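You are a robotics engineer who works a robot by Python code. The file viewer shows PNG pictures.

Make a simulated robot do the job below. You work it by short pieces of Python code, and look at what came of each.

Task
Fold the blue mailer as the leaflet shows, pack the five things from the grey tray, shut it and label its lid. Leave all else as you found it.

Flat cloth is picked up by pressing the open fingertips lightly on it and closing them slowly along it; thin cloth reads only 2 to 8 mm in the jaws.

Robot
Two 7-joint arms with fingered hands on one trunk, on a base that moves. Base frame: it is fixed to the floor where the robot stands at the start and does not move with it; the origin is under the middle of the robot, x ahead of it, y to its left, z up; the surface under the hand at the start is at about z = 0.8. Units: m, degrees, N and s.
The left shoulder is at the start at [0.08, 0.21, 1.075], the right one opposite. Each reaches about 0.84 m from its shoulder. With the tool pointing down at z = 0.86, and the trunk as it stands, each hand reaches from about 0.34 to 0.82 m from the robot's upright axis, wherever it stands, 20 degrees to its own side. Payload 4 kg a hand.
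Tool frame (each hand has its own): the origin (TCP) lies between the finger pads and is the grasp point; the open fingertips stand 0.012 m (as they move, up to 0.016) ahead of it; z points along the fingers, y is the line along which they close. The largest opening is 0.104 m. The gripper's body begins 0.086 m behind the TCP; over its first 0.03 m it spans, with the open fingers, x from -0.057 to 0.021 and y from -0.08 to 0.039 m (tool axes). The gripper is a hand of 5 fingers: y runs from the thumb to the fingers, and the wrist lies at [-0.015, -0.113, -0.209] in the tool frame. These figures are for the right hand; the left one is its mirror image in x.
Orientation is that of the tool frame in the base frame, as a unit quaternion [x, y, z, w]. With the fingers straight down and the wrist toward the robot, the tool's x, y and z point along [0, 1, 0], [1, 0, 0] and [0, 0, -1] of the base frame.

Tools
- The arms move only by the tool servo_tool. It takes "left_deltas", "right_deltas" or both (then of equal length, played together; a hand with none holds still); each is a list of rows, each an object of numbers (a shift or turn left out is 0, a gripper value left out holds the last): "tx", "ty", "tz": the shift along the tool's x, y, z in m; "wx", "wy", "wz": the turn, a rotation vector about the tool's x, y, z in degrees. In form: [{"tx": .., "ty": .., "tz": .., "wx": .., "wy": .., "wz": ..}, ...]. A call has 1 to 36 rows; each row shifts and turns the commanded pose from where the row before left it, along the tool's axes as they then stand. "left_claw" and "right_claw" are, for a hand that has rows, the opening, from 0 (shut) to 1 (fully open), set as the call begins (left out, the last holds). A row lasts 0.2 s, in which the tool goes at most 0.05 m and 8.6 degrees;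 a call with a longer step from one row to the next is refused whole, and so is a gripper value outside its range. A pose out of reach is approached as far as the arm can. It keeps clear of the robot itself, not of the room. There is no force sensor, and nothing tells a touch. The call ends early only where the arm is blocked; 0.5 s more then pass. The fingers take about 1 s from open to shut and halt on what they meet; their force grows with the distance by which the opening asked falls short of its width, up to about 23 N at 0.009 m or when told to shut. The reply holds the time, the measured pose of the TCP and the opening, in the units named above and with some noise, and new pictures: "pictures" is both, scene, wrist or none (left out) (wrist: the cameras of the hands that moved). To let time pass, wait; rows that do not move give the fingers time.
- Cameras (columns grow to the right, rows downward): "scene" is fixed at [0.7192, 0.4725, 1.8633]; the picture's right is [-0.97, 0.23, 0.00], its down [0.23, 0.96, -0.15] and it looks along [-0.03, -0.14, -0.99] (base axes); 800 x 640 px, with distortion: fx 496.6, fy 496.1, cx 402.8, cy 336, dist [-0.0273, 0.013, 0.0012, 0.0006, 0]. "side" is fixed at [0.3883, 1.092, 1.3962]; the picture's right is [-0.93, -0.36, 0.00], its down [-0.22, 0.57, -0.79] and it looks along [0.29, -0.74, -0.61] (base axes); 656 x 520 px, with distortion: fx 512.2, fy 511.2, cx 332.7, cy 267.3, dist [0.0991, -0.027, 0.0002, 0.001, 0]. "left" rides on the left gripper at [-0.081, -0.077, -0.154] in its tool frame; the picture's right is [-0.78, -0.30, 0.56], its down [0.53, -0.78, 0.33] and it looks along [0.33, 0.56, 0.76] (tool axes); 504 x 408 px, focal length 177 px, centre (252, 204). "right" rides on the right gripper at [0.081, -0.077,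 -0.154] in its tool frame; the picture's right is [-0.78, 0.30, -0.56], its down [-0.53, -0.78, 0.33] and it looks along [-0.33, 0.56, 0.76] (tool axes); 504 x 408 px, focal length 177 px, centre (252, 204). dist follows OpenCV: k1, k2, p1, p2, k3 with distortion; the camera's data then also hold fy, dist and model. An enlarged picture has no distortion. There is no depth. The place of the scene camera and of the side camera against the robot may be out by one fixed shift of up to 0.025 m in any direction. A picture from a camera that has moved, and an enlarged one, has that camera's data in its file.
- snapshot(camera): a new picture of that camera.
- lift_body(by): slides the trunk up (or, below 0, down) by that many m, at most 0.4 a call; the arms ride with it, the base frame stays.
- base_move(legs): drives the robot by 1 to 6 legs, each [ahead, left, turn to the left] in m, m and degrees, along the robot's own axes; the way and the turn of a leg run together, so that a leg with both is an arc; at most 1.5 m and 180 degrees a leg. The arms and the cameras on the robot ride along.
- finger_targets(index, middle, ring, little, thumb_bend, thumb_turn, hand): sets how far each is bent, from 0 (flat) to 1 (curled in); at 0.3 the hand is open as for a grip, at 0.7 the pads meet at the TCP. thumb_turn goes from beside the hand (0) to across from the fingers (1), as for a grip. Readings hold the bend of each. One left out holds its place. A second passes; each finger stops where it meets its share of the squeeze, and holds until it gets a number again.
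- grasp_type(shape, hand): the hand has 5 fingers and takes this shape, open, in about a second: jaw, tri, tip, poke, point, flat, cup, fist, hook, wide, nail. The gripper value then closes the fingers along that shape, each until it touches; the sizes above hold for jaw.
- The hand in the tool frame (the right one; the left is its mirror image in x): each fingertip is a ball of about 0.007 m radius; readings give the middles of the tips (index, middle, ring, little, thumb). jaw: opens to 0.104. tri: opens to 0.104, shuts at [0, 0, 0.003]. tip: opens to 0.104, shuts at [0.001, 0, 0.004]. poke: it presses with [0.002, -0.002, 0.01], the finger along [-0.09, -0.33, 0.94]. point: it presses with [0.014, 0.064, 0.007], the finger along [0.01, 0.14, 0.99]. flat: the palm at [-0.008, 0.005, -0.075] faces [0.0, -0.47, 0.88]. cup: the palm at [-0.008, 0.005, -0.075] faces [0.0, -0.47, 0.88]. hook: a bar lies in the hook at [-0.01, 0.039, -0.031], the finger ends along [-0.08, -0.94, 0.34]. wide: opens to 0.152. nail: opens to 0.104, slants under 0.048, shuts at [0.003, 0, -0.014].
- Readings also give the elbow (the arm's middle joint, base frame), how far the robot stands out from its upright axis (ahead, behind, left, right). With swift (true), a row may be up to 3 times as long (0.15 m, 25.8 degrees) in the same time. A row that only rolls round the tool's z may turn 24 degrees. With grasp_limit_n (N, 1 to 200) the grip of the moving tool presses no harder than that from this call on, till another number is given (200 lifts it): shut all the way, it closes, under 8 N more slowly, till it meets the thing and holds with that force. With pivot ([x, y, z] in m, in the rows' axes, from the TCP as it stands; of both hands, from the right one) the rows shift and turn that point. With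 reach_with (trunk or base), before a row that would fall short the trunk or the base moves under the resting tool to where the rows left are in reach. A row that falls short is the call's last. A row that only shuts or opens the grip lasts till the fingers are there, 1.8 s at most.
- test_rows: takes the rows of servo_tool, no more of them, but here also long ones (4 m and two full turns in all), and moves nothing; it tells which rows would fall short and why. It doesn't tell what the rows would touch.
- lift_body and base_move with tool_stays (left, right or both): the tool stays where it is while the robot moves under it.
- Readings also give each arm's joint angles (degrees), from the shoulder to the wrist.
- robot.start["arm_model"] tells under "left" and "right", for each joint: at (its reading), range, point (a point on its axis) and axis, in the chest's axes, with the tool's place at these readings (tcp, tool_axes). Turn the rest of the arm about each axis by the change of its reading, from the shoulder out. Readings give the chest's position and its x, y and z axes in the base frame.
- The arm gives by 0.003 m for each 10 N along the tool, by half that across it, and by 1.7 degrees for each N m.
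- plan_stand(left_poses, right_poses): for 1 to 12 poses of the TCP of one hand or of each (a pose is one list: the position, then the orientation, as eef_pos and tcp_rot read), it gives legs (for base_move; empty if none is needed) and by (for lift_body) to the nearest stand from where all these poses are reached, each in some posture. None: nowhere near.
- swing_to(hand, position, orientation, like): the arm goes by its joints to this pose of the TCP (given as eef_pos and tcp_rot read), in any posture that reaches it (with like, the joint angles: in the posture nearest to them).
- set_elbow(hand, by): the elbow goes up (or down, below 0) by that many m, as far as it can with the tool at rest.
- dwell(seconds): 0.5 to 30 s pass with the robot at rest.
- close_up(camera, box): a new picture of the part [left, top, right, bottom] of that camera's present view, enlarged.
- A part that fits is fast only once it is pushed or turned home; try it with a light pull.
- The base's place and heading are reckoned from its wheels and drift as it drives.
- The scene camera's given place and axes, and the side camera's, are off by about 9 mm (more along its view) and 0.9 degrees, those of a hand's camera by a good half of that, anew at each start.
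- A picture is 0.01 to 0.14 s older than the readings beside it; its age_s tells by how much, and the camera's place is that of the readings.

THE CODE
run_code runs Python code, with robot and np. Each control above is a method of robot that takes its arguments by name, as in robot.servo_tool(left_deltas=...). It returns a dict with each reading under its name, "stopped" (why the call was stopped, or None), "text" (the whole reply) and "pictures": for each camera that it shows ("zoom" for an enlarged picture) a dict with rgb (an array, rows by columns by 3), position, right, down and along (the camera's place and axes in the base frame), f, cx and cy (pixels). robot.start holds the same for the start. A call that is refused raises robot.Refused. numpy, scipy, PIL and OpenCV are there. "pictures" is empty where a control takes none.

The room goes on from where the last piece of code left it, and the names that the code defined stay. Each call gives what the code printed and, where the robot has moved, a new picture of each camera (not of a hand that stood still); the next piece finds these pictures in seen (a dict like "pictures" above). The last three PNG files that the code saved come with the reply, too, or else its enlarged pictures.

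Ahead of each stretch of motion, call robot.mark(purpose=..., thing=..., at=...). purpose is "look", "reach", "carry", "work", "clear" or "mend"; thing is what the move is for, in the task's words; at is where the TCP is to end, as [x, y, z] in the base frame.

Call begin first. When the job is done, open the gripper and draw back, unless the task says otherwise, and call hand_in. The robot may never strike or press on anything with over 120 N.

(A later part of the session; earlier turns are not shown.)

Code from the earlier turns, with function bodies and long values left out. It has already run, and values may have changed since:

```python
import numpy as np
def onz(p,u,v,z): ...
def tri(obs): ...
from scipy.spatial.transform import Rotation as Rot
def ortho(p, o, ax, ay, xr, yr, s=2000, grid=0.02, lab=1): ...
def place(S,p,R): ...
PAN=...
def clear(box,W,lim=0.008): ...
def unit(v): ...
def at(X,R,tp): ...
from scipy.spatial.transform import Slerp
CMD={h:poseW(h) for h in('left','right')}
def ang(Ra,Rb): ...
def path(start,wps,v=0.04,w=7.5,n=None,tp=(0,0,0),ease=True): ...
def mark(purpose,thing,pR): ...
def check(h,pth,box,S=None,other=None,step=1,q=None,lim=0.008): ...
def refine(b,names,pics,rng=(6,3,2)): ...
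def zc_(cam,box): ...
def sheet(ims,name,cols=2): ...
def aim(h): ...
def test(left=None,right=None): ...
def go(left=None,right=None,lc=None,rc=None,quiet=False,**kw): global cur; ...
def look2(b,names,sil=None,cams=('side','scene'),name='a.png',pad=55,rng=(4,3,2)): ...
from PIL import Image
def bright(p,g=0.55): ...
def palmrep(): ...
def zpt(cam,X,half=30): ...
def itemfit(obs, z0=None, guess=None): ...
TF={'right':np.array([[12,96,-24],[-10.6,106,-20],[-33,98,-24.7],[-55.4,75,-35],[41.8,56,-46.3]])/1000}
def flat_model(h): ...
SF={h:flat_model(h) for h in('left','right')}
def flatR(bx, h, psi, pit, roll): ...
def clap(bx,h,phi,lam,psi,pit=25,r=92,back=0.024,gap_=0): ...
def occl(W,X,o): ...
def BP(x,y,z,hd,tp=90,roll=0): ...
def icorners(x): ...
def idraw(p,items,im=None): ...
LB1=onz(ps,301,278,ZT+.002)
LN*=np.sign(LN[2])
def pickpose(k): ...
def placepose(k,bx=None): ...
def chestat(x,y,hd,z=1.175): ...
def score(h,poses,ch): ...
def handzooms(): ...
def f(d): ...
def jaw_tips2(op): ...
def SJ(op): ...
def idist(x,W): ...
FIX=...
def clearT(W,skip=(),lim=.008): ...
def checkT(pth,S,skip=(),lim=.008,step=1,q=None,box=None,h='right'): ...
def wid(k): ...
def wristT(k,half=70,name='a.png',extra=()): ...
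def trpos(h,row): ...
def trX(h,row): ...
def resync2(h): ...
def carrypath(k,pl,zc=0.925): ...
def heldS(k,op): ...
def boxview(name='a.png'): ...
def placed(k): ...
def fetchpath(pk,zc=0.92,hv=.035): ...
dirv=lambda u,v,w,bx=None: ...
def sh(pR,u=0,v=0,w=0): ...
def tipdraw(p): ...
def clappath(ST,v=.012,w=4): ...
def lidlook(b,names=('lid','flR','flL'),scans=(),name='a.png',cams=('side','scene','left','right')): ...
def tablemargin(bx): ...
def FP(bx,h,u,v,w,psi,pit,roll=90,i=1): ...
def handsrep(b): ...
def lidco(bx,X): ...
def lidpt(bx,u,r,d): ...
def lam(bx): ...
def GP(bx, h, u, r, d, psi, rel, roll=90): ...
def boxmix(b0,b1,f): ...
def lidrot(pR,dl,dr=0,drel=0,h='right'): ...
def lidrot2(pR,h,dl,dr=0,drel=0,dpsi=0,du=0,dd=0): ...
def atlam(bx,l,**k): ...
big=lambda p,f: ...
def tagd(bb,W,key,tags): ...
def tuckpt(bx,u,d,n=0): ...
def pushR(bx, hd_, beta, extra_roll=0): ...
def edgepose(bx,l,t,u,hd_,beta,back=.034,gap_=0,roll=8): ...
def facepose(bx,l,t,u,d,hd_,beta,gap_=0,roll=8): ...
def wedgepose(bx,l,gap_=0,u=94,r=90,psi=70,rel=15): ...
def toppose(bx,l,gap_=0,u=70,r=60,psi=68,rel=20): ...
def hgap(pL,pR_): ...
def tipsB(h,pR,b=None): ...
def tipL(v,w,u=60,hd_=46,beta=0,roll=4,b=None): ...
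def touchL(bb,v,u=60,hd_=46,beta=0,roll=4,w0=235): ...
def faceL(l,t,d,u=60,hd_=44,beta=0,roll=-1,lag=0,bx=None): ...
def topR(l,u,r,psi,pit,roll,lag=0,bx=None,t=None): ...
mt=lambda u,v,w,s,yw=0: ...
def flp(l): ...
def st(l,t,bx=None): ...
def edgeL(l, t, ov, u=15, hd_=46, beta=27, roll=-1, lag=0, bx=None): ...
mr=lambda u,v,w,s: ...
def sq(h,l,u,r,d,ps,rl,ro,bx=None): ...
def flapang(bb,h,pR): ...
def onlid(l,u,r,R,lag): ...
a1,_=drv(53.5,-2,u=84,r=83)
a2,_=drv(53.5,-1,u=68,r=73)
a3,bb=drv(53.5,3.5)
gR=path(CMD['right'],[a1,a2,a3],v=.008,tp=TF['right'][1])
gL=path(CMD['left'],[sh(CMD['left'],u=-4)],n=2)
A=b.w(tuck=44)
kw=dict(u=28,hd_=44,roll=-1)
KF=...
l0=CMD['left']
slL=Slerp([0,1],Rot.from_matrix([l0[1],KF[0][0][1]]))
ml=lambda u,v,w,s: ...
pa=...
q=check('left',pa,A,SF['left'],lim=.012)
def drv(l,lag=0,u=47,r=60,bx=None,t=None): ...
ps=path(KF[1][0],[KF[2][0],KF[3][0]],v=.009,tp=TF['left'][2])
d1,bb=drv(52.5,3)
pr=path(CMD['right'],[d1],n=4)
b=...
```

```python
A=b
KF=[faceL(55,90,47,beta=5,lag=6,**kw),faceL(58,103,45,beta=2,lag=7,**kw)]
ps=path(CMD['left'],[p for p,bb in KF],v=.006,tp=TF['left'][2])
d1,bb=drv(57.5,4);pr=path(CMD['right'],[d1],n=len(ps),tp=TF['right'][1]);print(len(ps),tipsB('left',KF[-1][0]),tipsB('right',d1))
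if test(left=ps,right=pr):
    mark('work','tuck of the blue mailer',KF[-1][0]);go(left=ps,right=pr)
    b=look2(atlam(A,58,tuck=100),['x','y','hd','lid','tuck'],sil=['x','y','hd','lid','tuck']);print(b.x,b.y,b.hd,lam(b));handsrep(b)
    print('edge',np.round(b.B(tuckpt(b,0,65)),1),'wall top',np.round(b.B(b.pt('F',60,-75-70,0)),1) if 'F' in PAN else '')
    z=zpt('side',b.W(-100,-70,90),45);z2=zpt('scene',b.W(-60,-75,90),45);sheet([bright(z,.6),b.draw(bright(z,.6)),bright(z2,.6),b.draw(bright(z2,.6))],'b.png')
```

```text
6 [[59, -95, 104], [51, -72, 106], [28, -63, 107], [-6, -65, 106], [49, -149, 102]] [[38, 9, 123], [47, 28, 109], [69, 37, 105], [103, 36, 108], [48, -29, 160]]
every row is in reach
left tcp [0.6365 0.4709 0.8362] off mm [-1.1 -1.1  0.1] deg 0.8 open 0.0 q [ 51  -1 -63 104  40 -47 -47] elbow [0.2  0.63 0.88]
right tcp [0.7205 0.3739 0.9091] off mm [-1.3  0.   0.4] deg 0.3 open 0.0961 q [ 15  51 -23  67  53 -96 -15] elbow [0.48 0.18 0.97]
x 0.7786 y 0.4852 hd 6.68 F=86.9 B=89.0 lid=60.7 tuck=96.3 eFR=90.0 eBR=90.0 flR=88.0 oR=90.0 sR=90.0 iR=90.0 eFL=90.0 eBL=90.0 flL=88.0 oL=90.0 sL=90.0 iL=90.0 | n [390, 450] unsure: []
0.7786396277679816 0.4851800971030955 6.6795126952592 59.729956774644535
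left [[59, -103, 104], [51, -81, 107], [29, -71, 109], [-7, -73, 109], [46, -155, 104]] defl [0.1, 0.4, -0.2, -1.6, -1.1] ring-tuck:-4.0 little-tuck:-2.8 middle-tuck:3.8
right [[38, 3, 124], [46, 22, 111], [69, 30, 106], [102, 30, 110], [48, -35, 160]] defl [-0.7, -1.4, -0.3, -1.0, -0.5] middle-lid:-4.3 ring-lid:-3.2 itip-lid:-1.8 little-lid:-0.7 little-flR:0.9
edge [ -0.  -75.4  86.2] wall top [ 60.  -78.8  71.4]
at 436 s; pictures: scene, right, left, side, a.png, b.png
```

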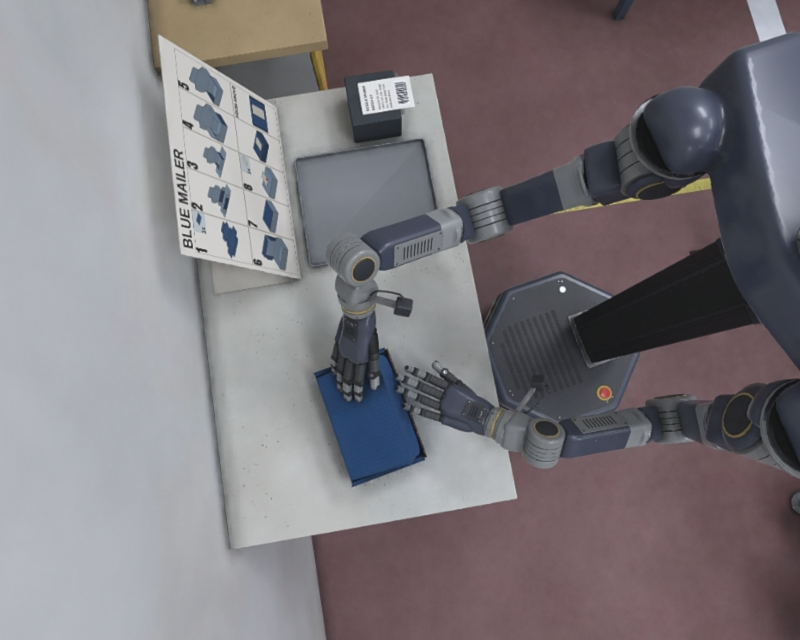

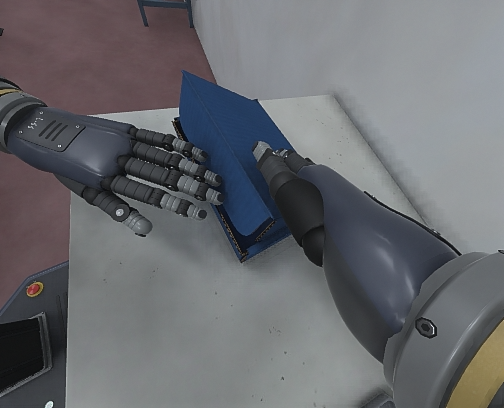

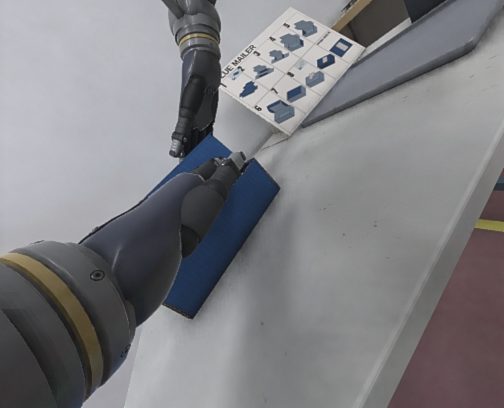

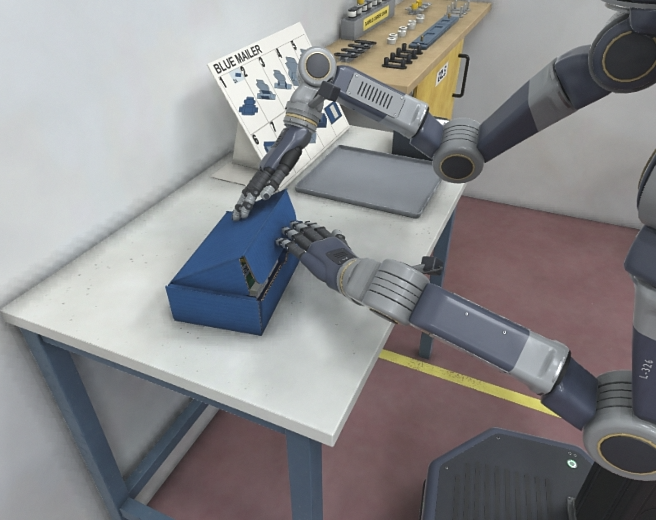

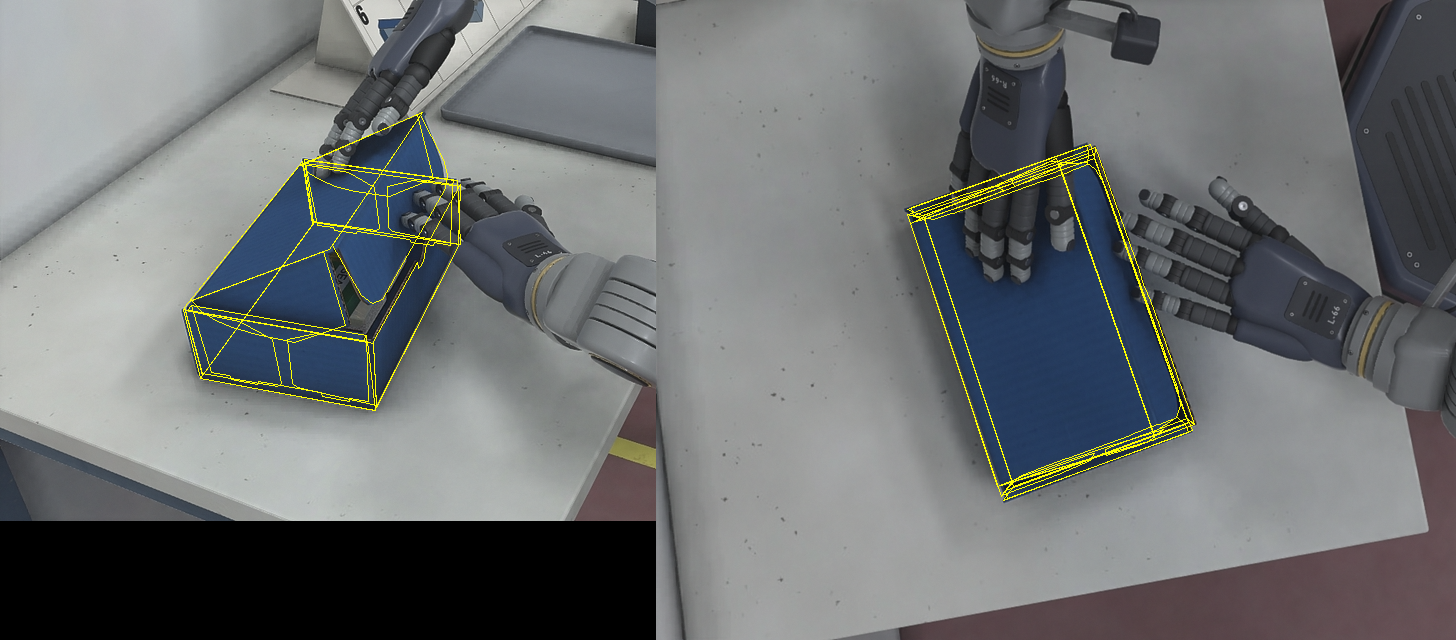

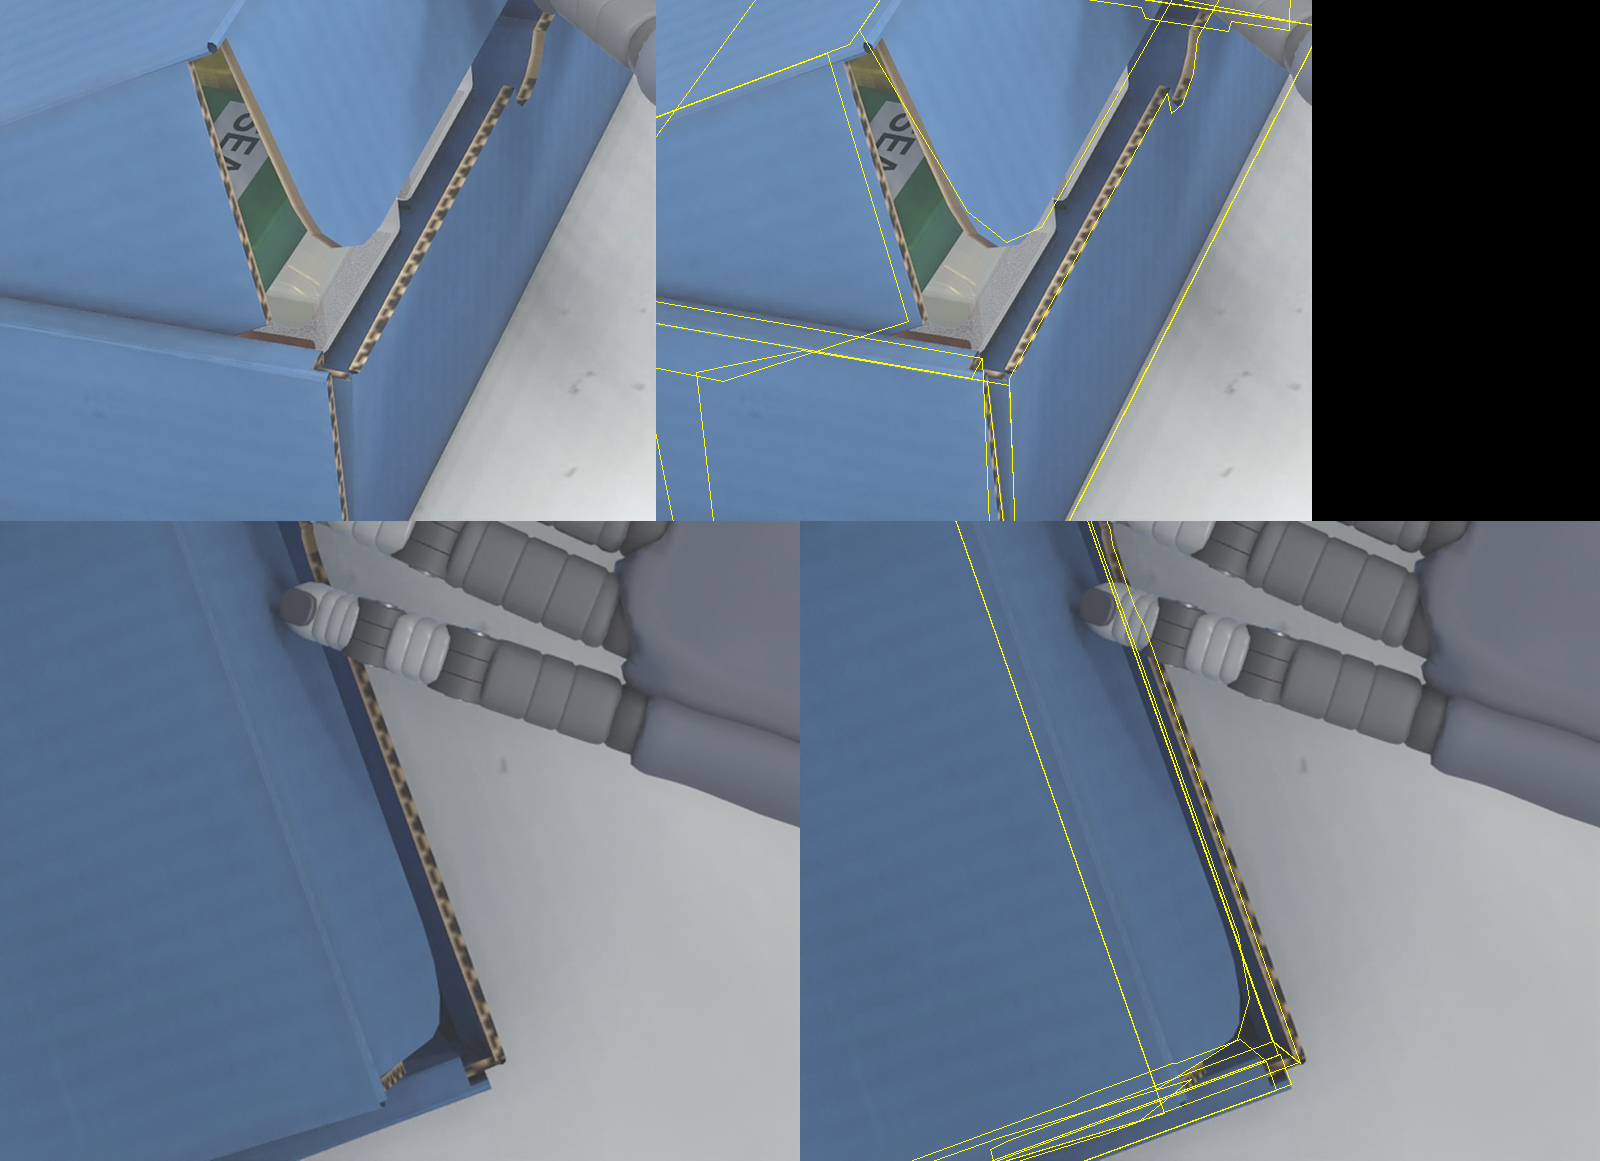

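```python
A=atlam(b,60.5,tuck=97.5)
KF=[faceL(64,101,43,beta=1,lag=6,**kw),faceL(69,98,36,beta=0,lag=5,**kw)]
print(tipsB('left',CMD['left']))
for p,bb in KF: print(tipsB('left',p),np.round(A.B(tuckpt(bb,0,65)))[1:],clear(bb,place(SF['left'],*p),.014))
DR_=[drv(64,6,r=66),drv(70,7,r=68)]
print(tipsB('right',CMD['right']))
for p,bb in DR_: print(tipsB('right',p),clear(bb,place(SF['right'],*p),.004),hgap(KF[-1][0],p))
ps=path(CMD['left'],[p for p,bb in KF],v=.005,tp=TF['left'][2]);pr=path(CMD['right'],[p for p,bb in DR_],n=len(ps),tp=TF['right'][1]);print(len(ps))
if test(left=ps,right=pr):
    mark('work','lid of the blue mailer',DR_[-1][0]);go(left=ps,right=pr)
    b=look2(atlam(A,69,tuck=96),['x','y','hd','lid','tuck'],sil=['x','y','hd','lid']);print(b.x,b.y,b.hd,lam(b));handsrep(b)
    z=zpt('side',b.W(-100,-70,90),45);z2=zpt('scene',b.W(-60,-75,90),45);z3=zpt('scene',b.W(80,-75,90),45);z4=zpt('right',b.W(100,-70,80),60);sheet([bright(x,.6) for x in (z,z4,z2,z3)],'b.png')
```

```text
[[58, -101, 104], [49, -77, 106], [27, -68, 107], [-7, -70, 106], [47, -154, 102]]
[[59, -100, 92], [51, -77, 94], [28, -68, 95], [-6, -70, 94], [49, -154, 92]] [-71.  73.] ring-tuck:-6.0 little-tuck:-4.0 middle-tuck:2.3
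[[59, -103, 88], [51, -80, 89], [28, -71, 90], [-6, -73, 89], [49, -157, 88]] [-74.  61.] ring-tuck:-5.0 little-tuck:-2.9 middle-tuck:3.5 middle-F:10.8 little-F:11.5 ring-F:12.4
[[38, 4, 123], [47, 23, 109], [69, 31, 105], [103, 30, 108], [47, -35, 160]]
[[39, -3, 116], [47, 18, 104], [69, 28, 102], [102, 29, 106], [51, -44, 149]] middle-lid:-6.0 itip-lid:-4.5 ring-lid:-3.6 little-lid:0.5 little-flR:2.1 index-lid:3.9 53
[[40, -9, 107], [47, 13, 97], [68, 24, 96], [102, 27, 101], [54, -53, 136]] middle-lid:-7.0 itip-lid:-5.7 ring-lid:-3.9 little-lid:1.2 little-flR:2.9 index-lid:3.0 38
5
every row is in reach
left tcp [0.6313 0.4677 0.8224] off mm [-1.3 -1.5  0.8] deg 0.6 open 0.0 q [ 51  -2 -62 102  39 -48 -46] elbow [0.2  0.63 0.88]
right tcp [0.723  0.364  0.8834] off mm [0.3 1.2 2.6] deg 1.4 open 0.0961 q [ 18  43 -25  74  51 -89 -29] elbow [0.46 0.17 0.95]
x 0.7787 y 0.4855 hd 6.60 F=86.9 B=89.0 lid=80.9 tuck=91.4 eFR=90.0 eBR=90.0 flR=88.0 oR=90.0 sR=90.0 iR=90.0 eFL=90.0 eBL=90.0 flL=88.0 oL=90.0 sL=90.0 iL=90.0 | n [350, 488] unsure: []
0.7786813805630358 0.48547284217344683 6.601961402889827 79.93124087438144
left [[62, -106, 89], [54, -83, 90], [32, -73, 86], [-4, -75, 92], [50, -157, 90]] defl [0.1, 0.4, 5.0, -1.6, -1.1] ring-tuck:-3.3 little-tuck:-1.3 ring-lid:0.8 little-lid:3.4 middle-tuck:5.5
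right [[40, -8, 112], [47, 15, 102], [70, 24, 101], [102, 28, 106], [54, -51, 139]] defl [-1.0, -0.4, 0.8, -1.0, -0.5]
at 438 s; pictures: scene, right, left, side, a.png, b.png
```

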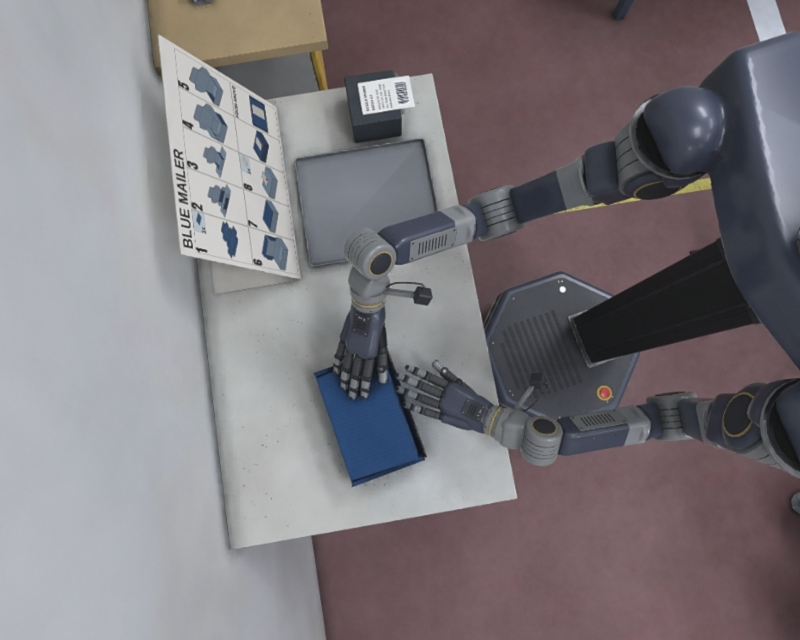

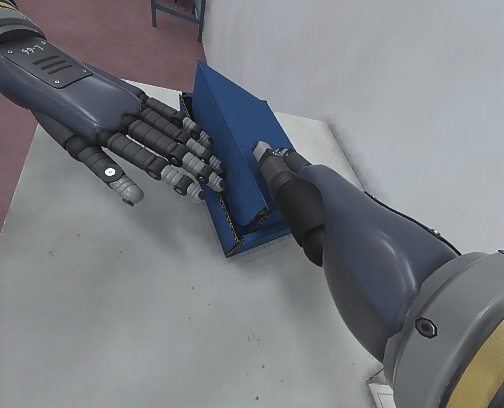

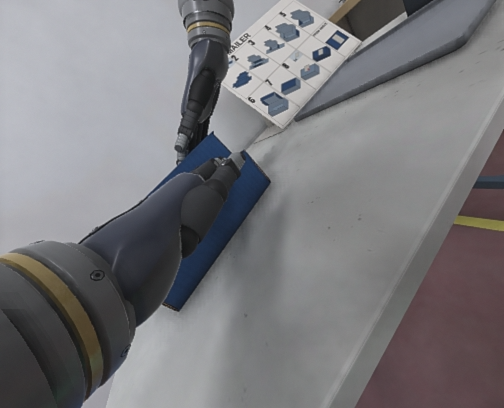

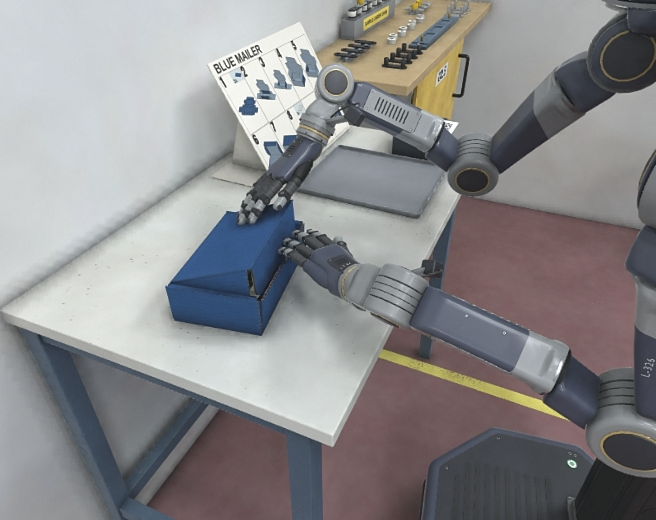

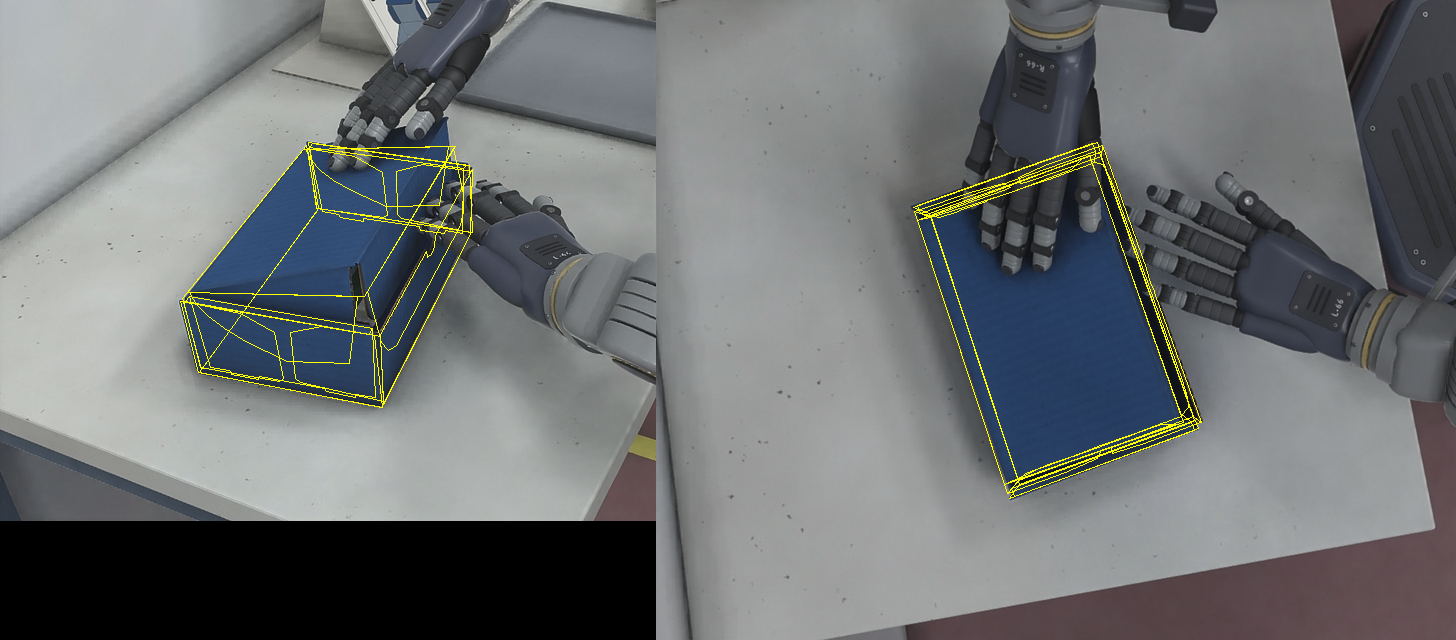

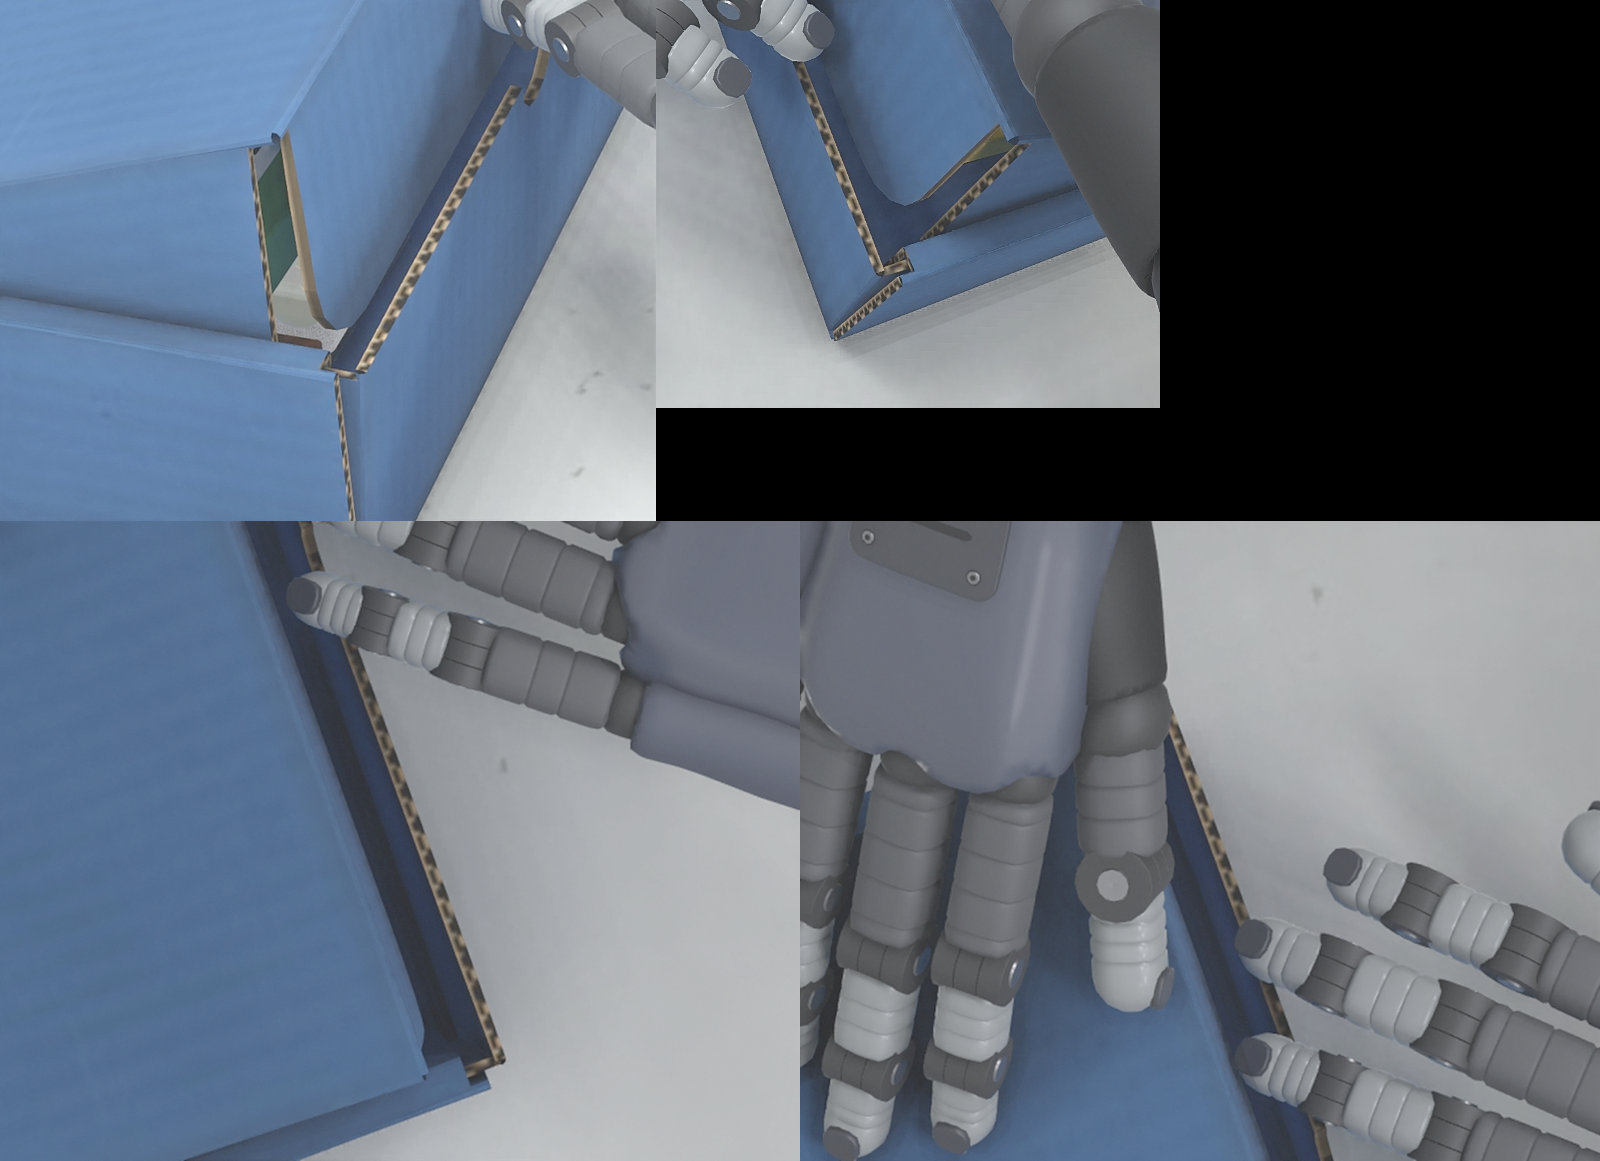

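```python
b=refine(atlam(b,69.5,tuck=98),['lid','tuck'],PICS,rng=(4,3,2));sheet([b.draw(p) for p in PICS],'a.png');print(lam(b),np.round(b.B(tuckpt(b,0,65)),1));handsrep(b)
A=b
def drv(l,lag=0,u=47,r=70,bx=None,t=None):
    pit=np.interp(l,[50,62,75,90],[36,31,25,20]);return topR(l,u,r,55,pit,90-l-4+np.interp(l,[70,90],[0,4]),lag,bx,t if t is not None else 88)
DR_=[drv(75,8),drv(83,11,r=72),drv(92,15,r=74)]
for p,bb in DR_: print(tipsB('right',p),clear(bb,place(SF['right'],*p),.004))
check('right',[p for p,bb in DR_],None,SF['right']);
```

```text
x 0.7787 y 0.4855 hd 6.60 F=86.9 B=89.0 lid=70.3 tuck=95.6 eFR=90.0 eBR=90.0 flR=88.0 oR=90.0 sR=90.0 iR=90.0 eFL=90.0 eBL=90.0 flL=88.0 oL=90.0 sL=90.0 iL=90.0 | n [380, 414] unsure: []
69.29182112105548 [  0.  -76.3  61. ]
left [[62, -106, 89], [54, -83, 90], [32, -73, 86], [-4, -75, 92], [50, -157, 90]] defl [0.1, 0.4, 5.0, -1.6, -1.1] ring-tuck:-4.0 little-tuck:-2.2 middle-tuck:4.5
right [[40, -8, 112], [47, 15, 102], [70, 24, 101], [102, 28, 106], [54, -51, 139]] defl [-1.0, -0.4, 0.8, -1.0, -0.5] middle-lid:-3.0 itip-lid:-2.3 ring-lid:0.1 little-lid:4.8
[[41, -14, 99], [47, 9, 91], [68, 21, 91], [101, 24, 96], [56, -60, 125]] middle-lid:-7.2 itip-lid:-6.5 ring-lid:-4.8 little-lid:0.7 index-lid:2.5 little-flR:2.5
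[[42, -19, 84], [47, 4, 79], [67, 17, 81], [100, 21, 87], [58, -67, 105]] middle-lid:-7.4 itip-lid:-7.2 ring-lid:-7.2 little-lid:-1.2 index-lid:0.6 little-flR:1.0
[[43, -22, 65], [47, 3, 64], [67, 16, 68], [99, 21, 76], [61, -71, 81]] middle-lid:-7.7 itip-lid:-7.5 ring-lid:-7.5 little-lid:-3.6 index-lid:-2.2 little-flR:-0.5 little-iR:1.4
0 [ 20  41 -27  74  51 -86 -33]   
1 [ 22  37 -28  77  50 -81 -41]   
2 [ 23  33 -30  78  49 -75 -49]
at 438 s; pictures: a.png
```

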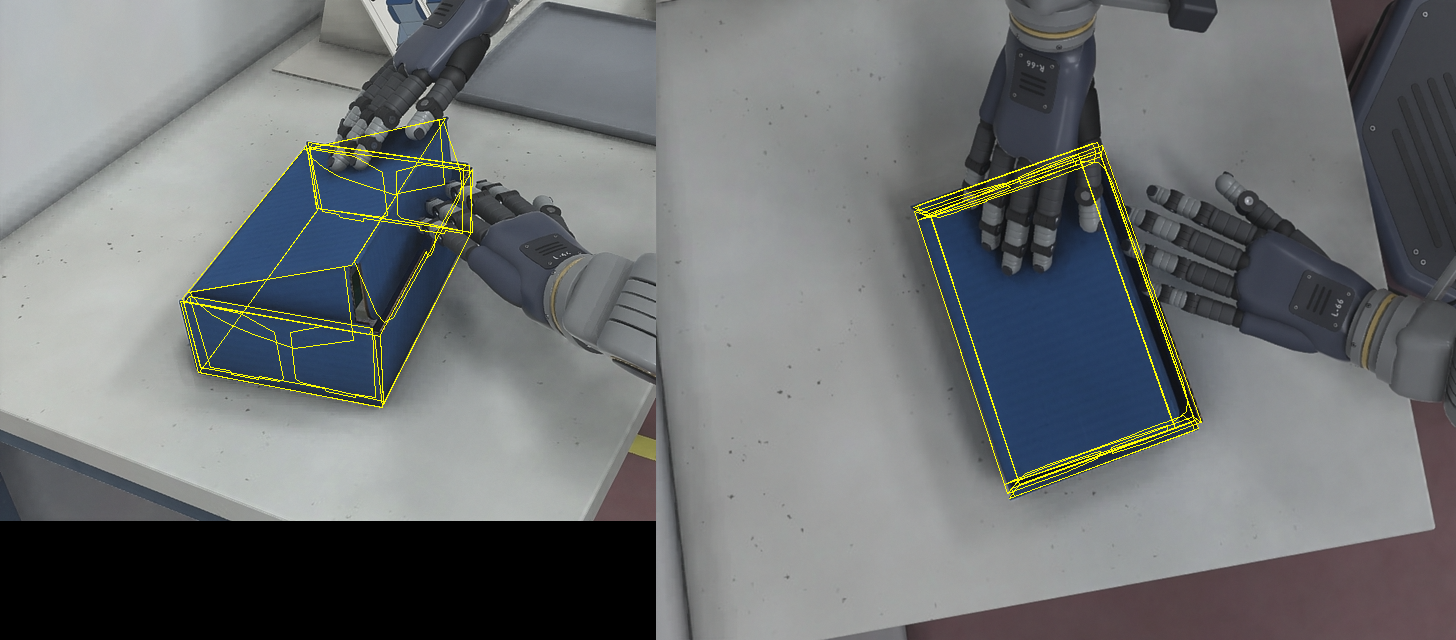

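```python
l0=CMD['left']
pl=path(l0,[sh(l0,v=-8,w=2),sh(l0,u=-25,v=-35,w=15),sh(l0,u=-90,v=-55,w=45)],v=[.005,.02,.03])
pr=path(CMD['right'],[p for p,bb in DR_],v=.005,tp=TF['right'][1]);print(len(pl),len(pr),min(hgap(pl[min(i,len(pl)-1)],p) for i,p in enumerate(pr)))
if test(left=pl,right=pr):
    mark('work','lid of the blue mailer',DR_[-1][0]);go(left=pl,right=pr+[pr[-1]]*3)
    b=look2(atlam(A,90,tuck=85),['x','y','hd','lid'],sil=['x','y','hd']);print(b.x,b.y,b.hd,lam(b));handsrep(b)
    z=zpt('side',b.W(-100,-70,70),45);z4=zpt('left',b.W(0,-70,70),110);sheet([bright(x,.6) for x in (z,z4)],'b.png')
```

```text
8 9 26
every row is in reach
left tcp [0.5677 0.5519 0.8667] off mm [-0.  -0.5  0.1] deg 0.2 open 0.0 q [ 56 -14 -40 119  47 -74 -62] elbow [0.17 0.57 0.89]
right tcp [0.731  0.3551 0.8364] off mm [0.4 2.1 7.9] deg 2.8 open 0.0 q [ 23  32 -26  80  50 -76 -51] elbow [0.4  0.17 0.91]
x 0.7784 y 0.4852 hd 6.41 F=86.9 B=89.0 lid=94.4 tuck=85.0 eFR=90.0 eBR=90.0 flR=88.0 oR=90.0 sR=90.0 iR=90.0 eFL=90.0 eBL=90.0 flL=88.0 oL=90.0 sL=90.0 iL=90.0 | n [450, 452] unsure: []
0.7783529103989941 0.48524425275553534 6.411606790177659 93.44533269303102
left [[-29, -158, 133], [-38, -135, 134], [-62, -127, 134], [-96, -129, 136], [-41, -210, 135]] defl [0.1, 0.4, 0.9, -1.6, -1.1] 
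right [[44, -22, 76], [46, 4, 78], [68, 15, 80], [99, 21, 88], [61, -69, 91]] defl [1.6, -1.9, 0.8, -1.0, -0.5] middle-lid:-0.5 itip-lid:2.2 ring-lid:2.7
at 441 s; pictures: scene, right, left, side, a.png, b.png
```

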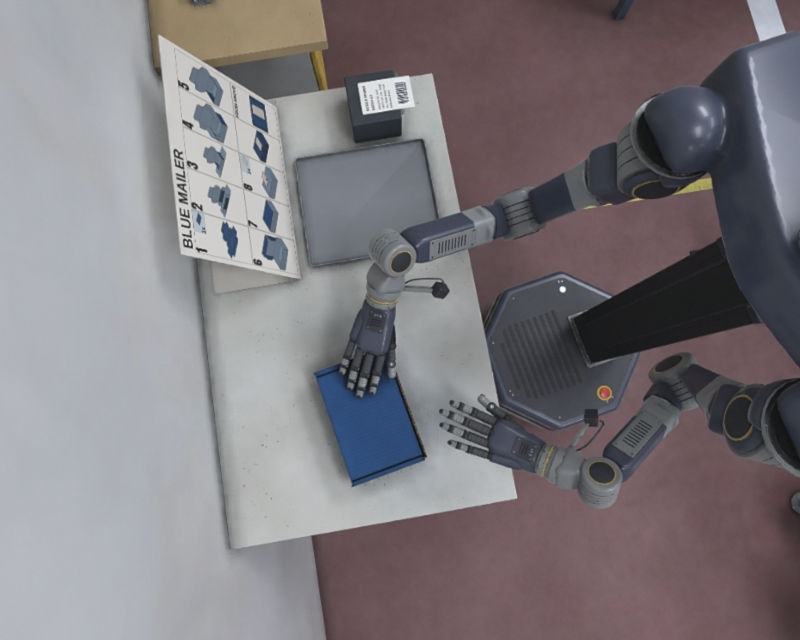

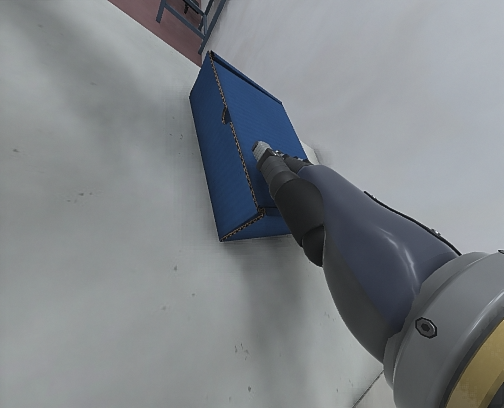

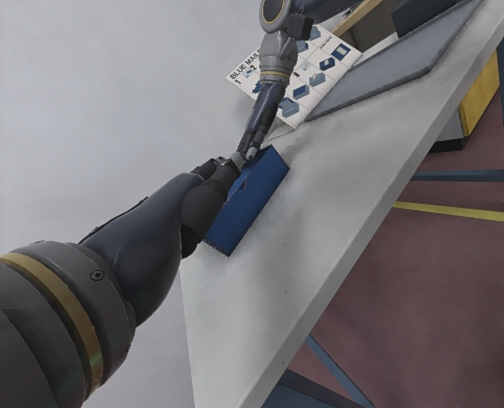

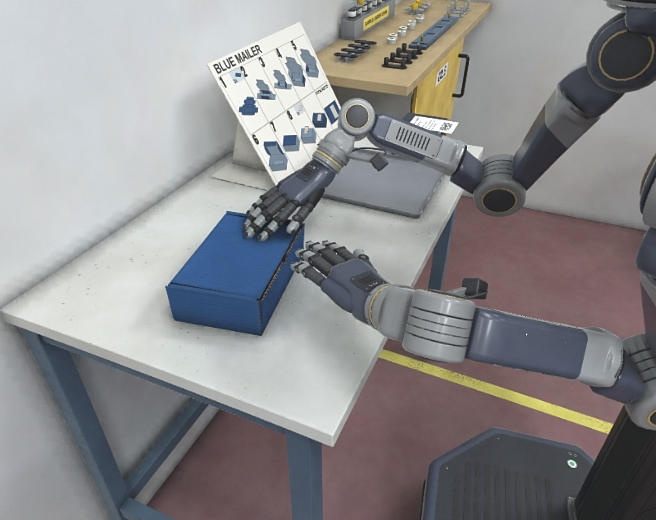

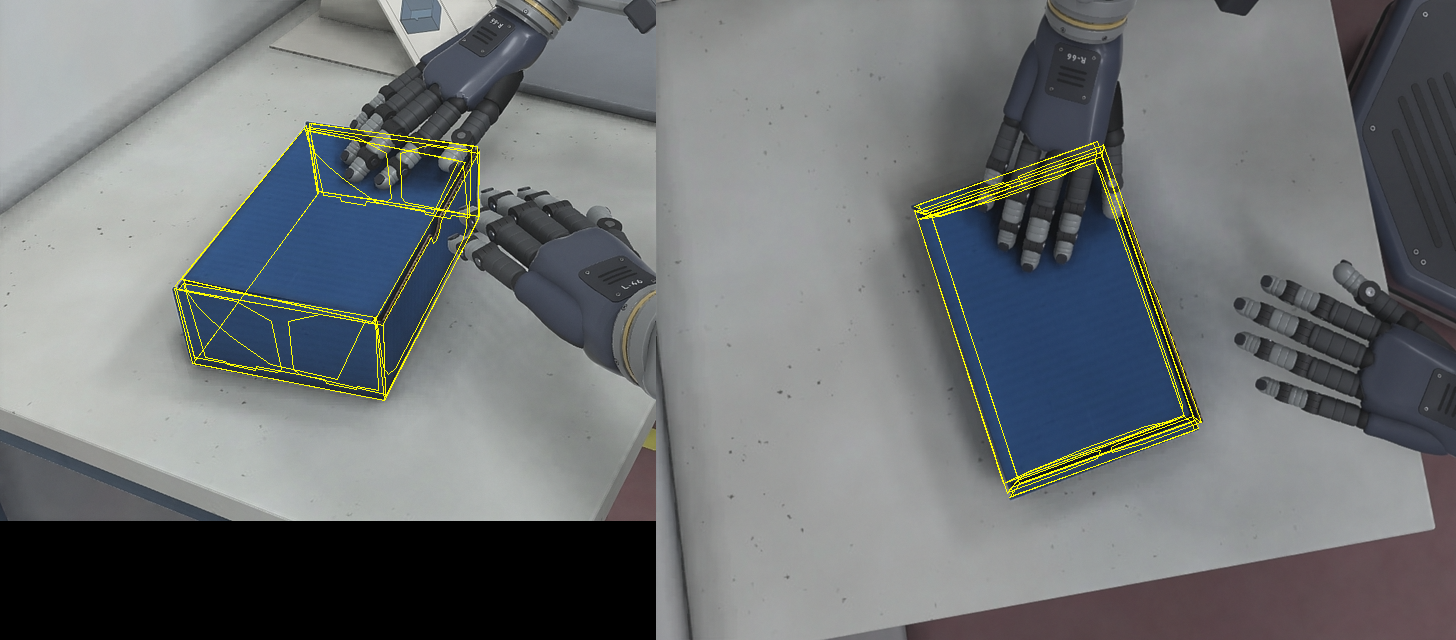

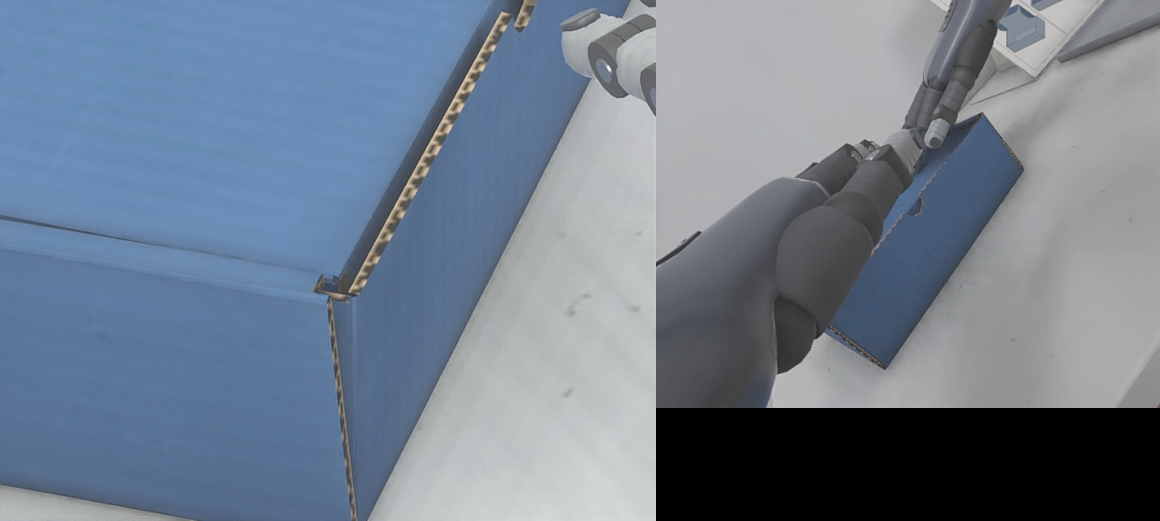

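```python
A=atlam(b,92,tuck=85)
robot.dwell(seconds=2)
zs=zc_('scene',[335,60,435,150]);zd=zc_('side',[385,100,475,170])
sheet([zs,zd],'a.png')
print(LB1,LN)
zl=zc_('scene',[225,85,305,215]);zl2=zc_('side',[270,85,360,165]);sheet([zl,zl2],'b.png')
```

```text
[0.8654 0.158  0.8018] [-0.8668  0.0443  0.4966]
at 443 s; pictures: scene, side, a.png, b.png
```

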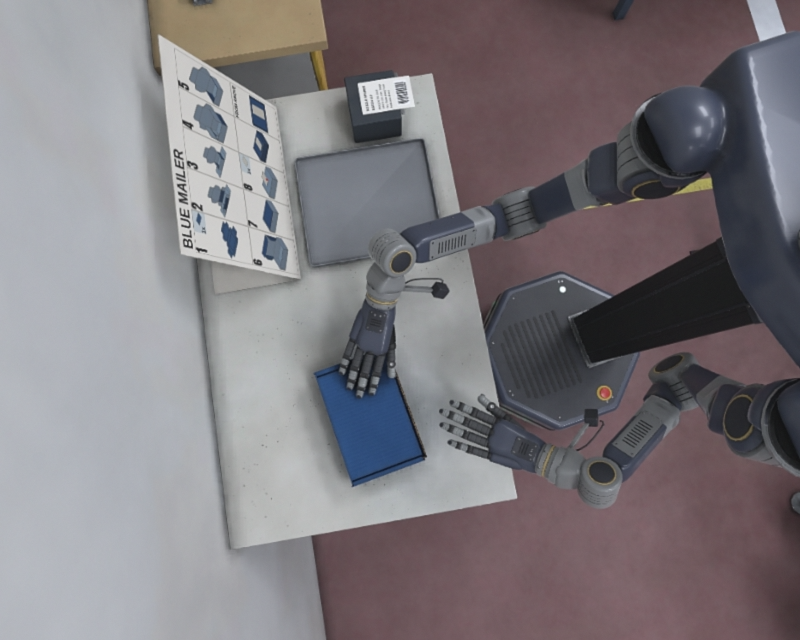

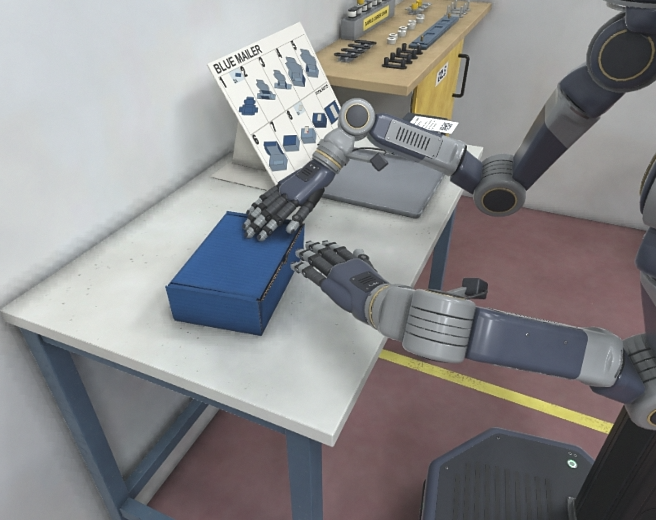

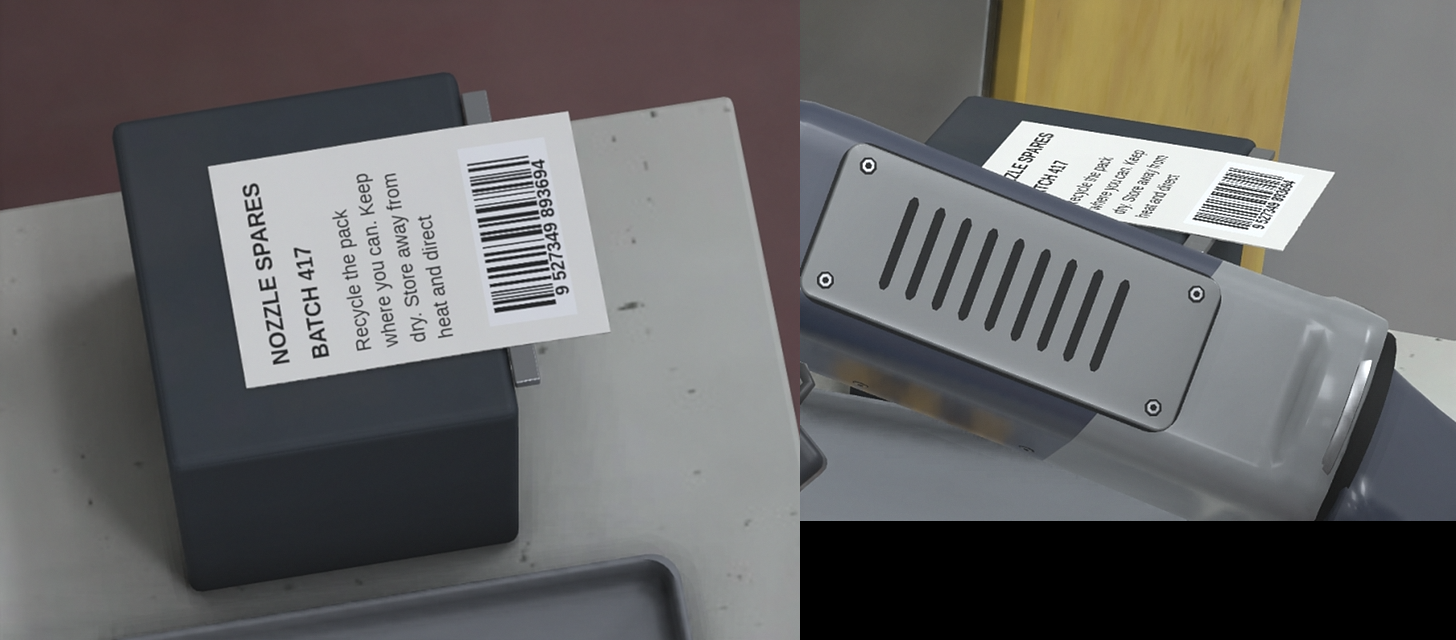

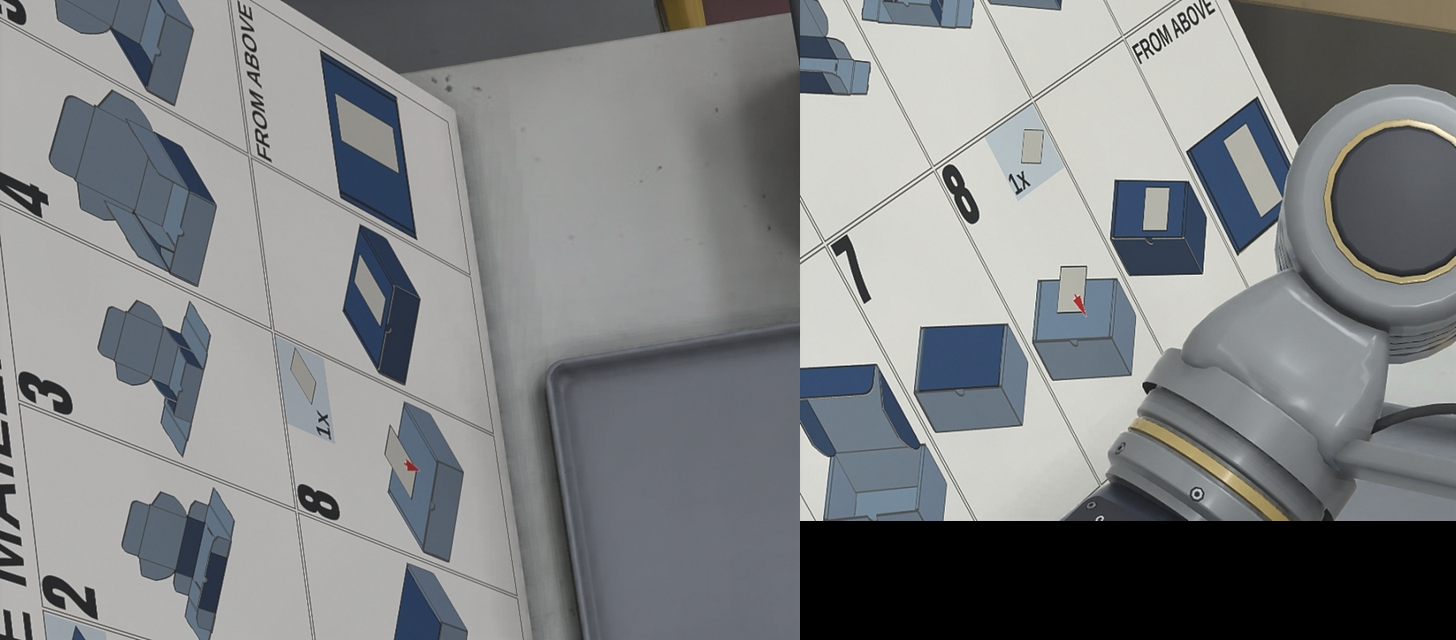

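```python
cs=[(208,166),(568,111),(610,331),(246,388)];cd=[(223,122),(535,172),(482,250)]
for a,c in zip(cs,cd): print(tri([(zs,*a),(zd,*c)]))
# dispenser corners
print('plate',[np.round(onz(zs,u,v,.88),4) for u,v in [(462,93),(486,90),(540,379),(516,382)]])
za=zc_('scene',[243,88,273,133]);Image.fromarray(za['rgb']).save('a.png');print(za['rgb'].shape)
ax=unit(np.cross([0,0,1.],LN));ay=np.cross(LN,ax);print(ax,ay)
im=ortho(zl,LB1,ax,ay,(0.13,0.36),(0.0,0.16),s=6000,grid=0);Image.fromarray(im).save('b.png');print(FIX)
```

```text
(array([ 0.6487, -0.2237,  0.8748]), [0.0006, 0.0006])
(array([ 0.5349, -0.2159,  0.8753]), [0.0005, 0.0005])
(array([ 0.5393, -0.14  ,  0.8754]), [0.0006, 0.0006])
plate [array([ 0.566 , -0.2264,  0.88  ]), array([ 0.5585, -0.2256,  0.88  ]), array([ 0.5642, -0.1266,  0.88  ]), array([ 0.5716, -0.1273,  0.88  ])]
(640, 800, 3)
[-0.0511 -0.9987  0.    ] [ 0.496  -0.0254  0.868 ]
{'disp': array([ 0.625 , -0.195 , -0.0593,  0.12  ,  0.12  ,  0.085 ,  0.7998]), 'rimfar': array([ 0.8305,  0.01  , -0.0681,  0.006 ,  0.26  ,  0.014 ,  0.7998]), 'rimR': array([ 0.675 , -0.1075, -0.0681,  0.3   ,  0.006 ,  0.014 ,  0.7998]), 'rimL': array([ 0.69  ,  0.147 , -0.0681,  0.3   ,  0.006 ,  0.014 ,  0.7998]), 'tray': array([ 0.683 ,  0.02  , -0.0681,  0.3   ,  0.26  ,  0.004 ,  0.7998])}
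at 443 s; pictures: a.png, b.png
```

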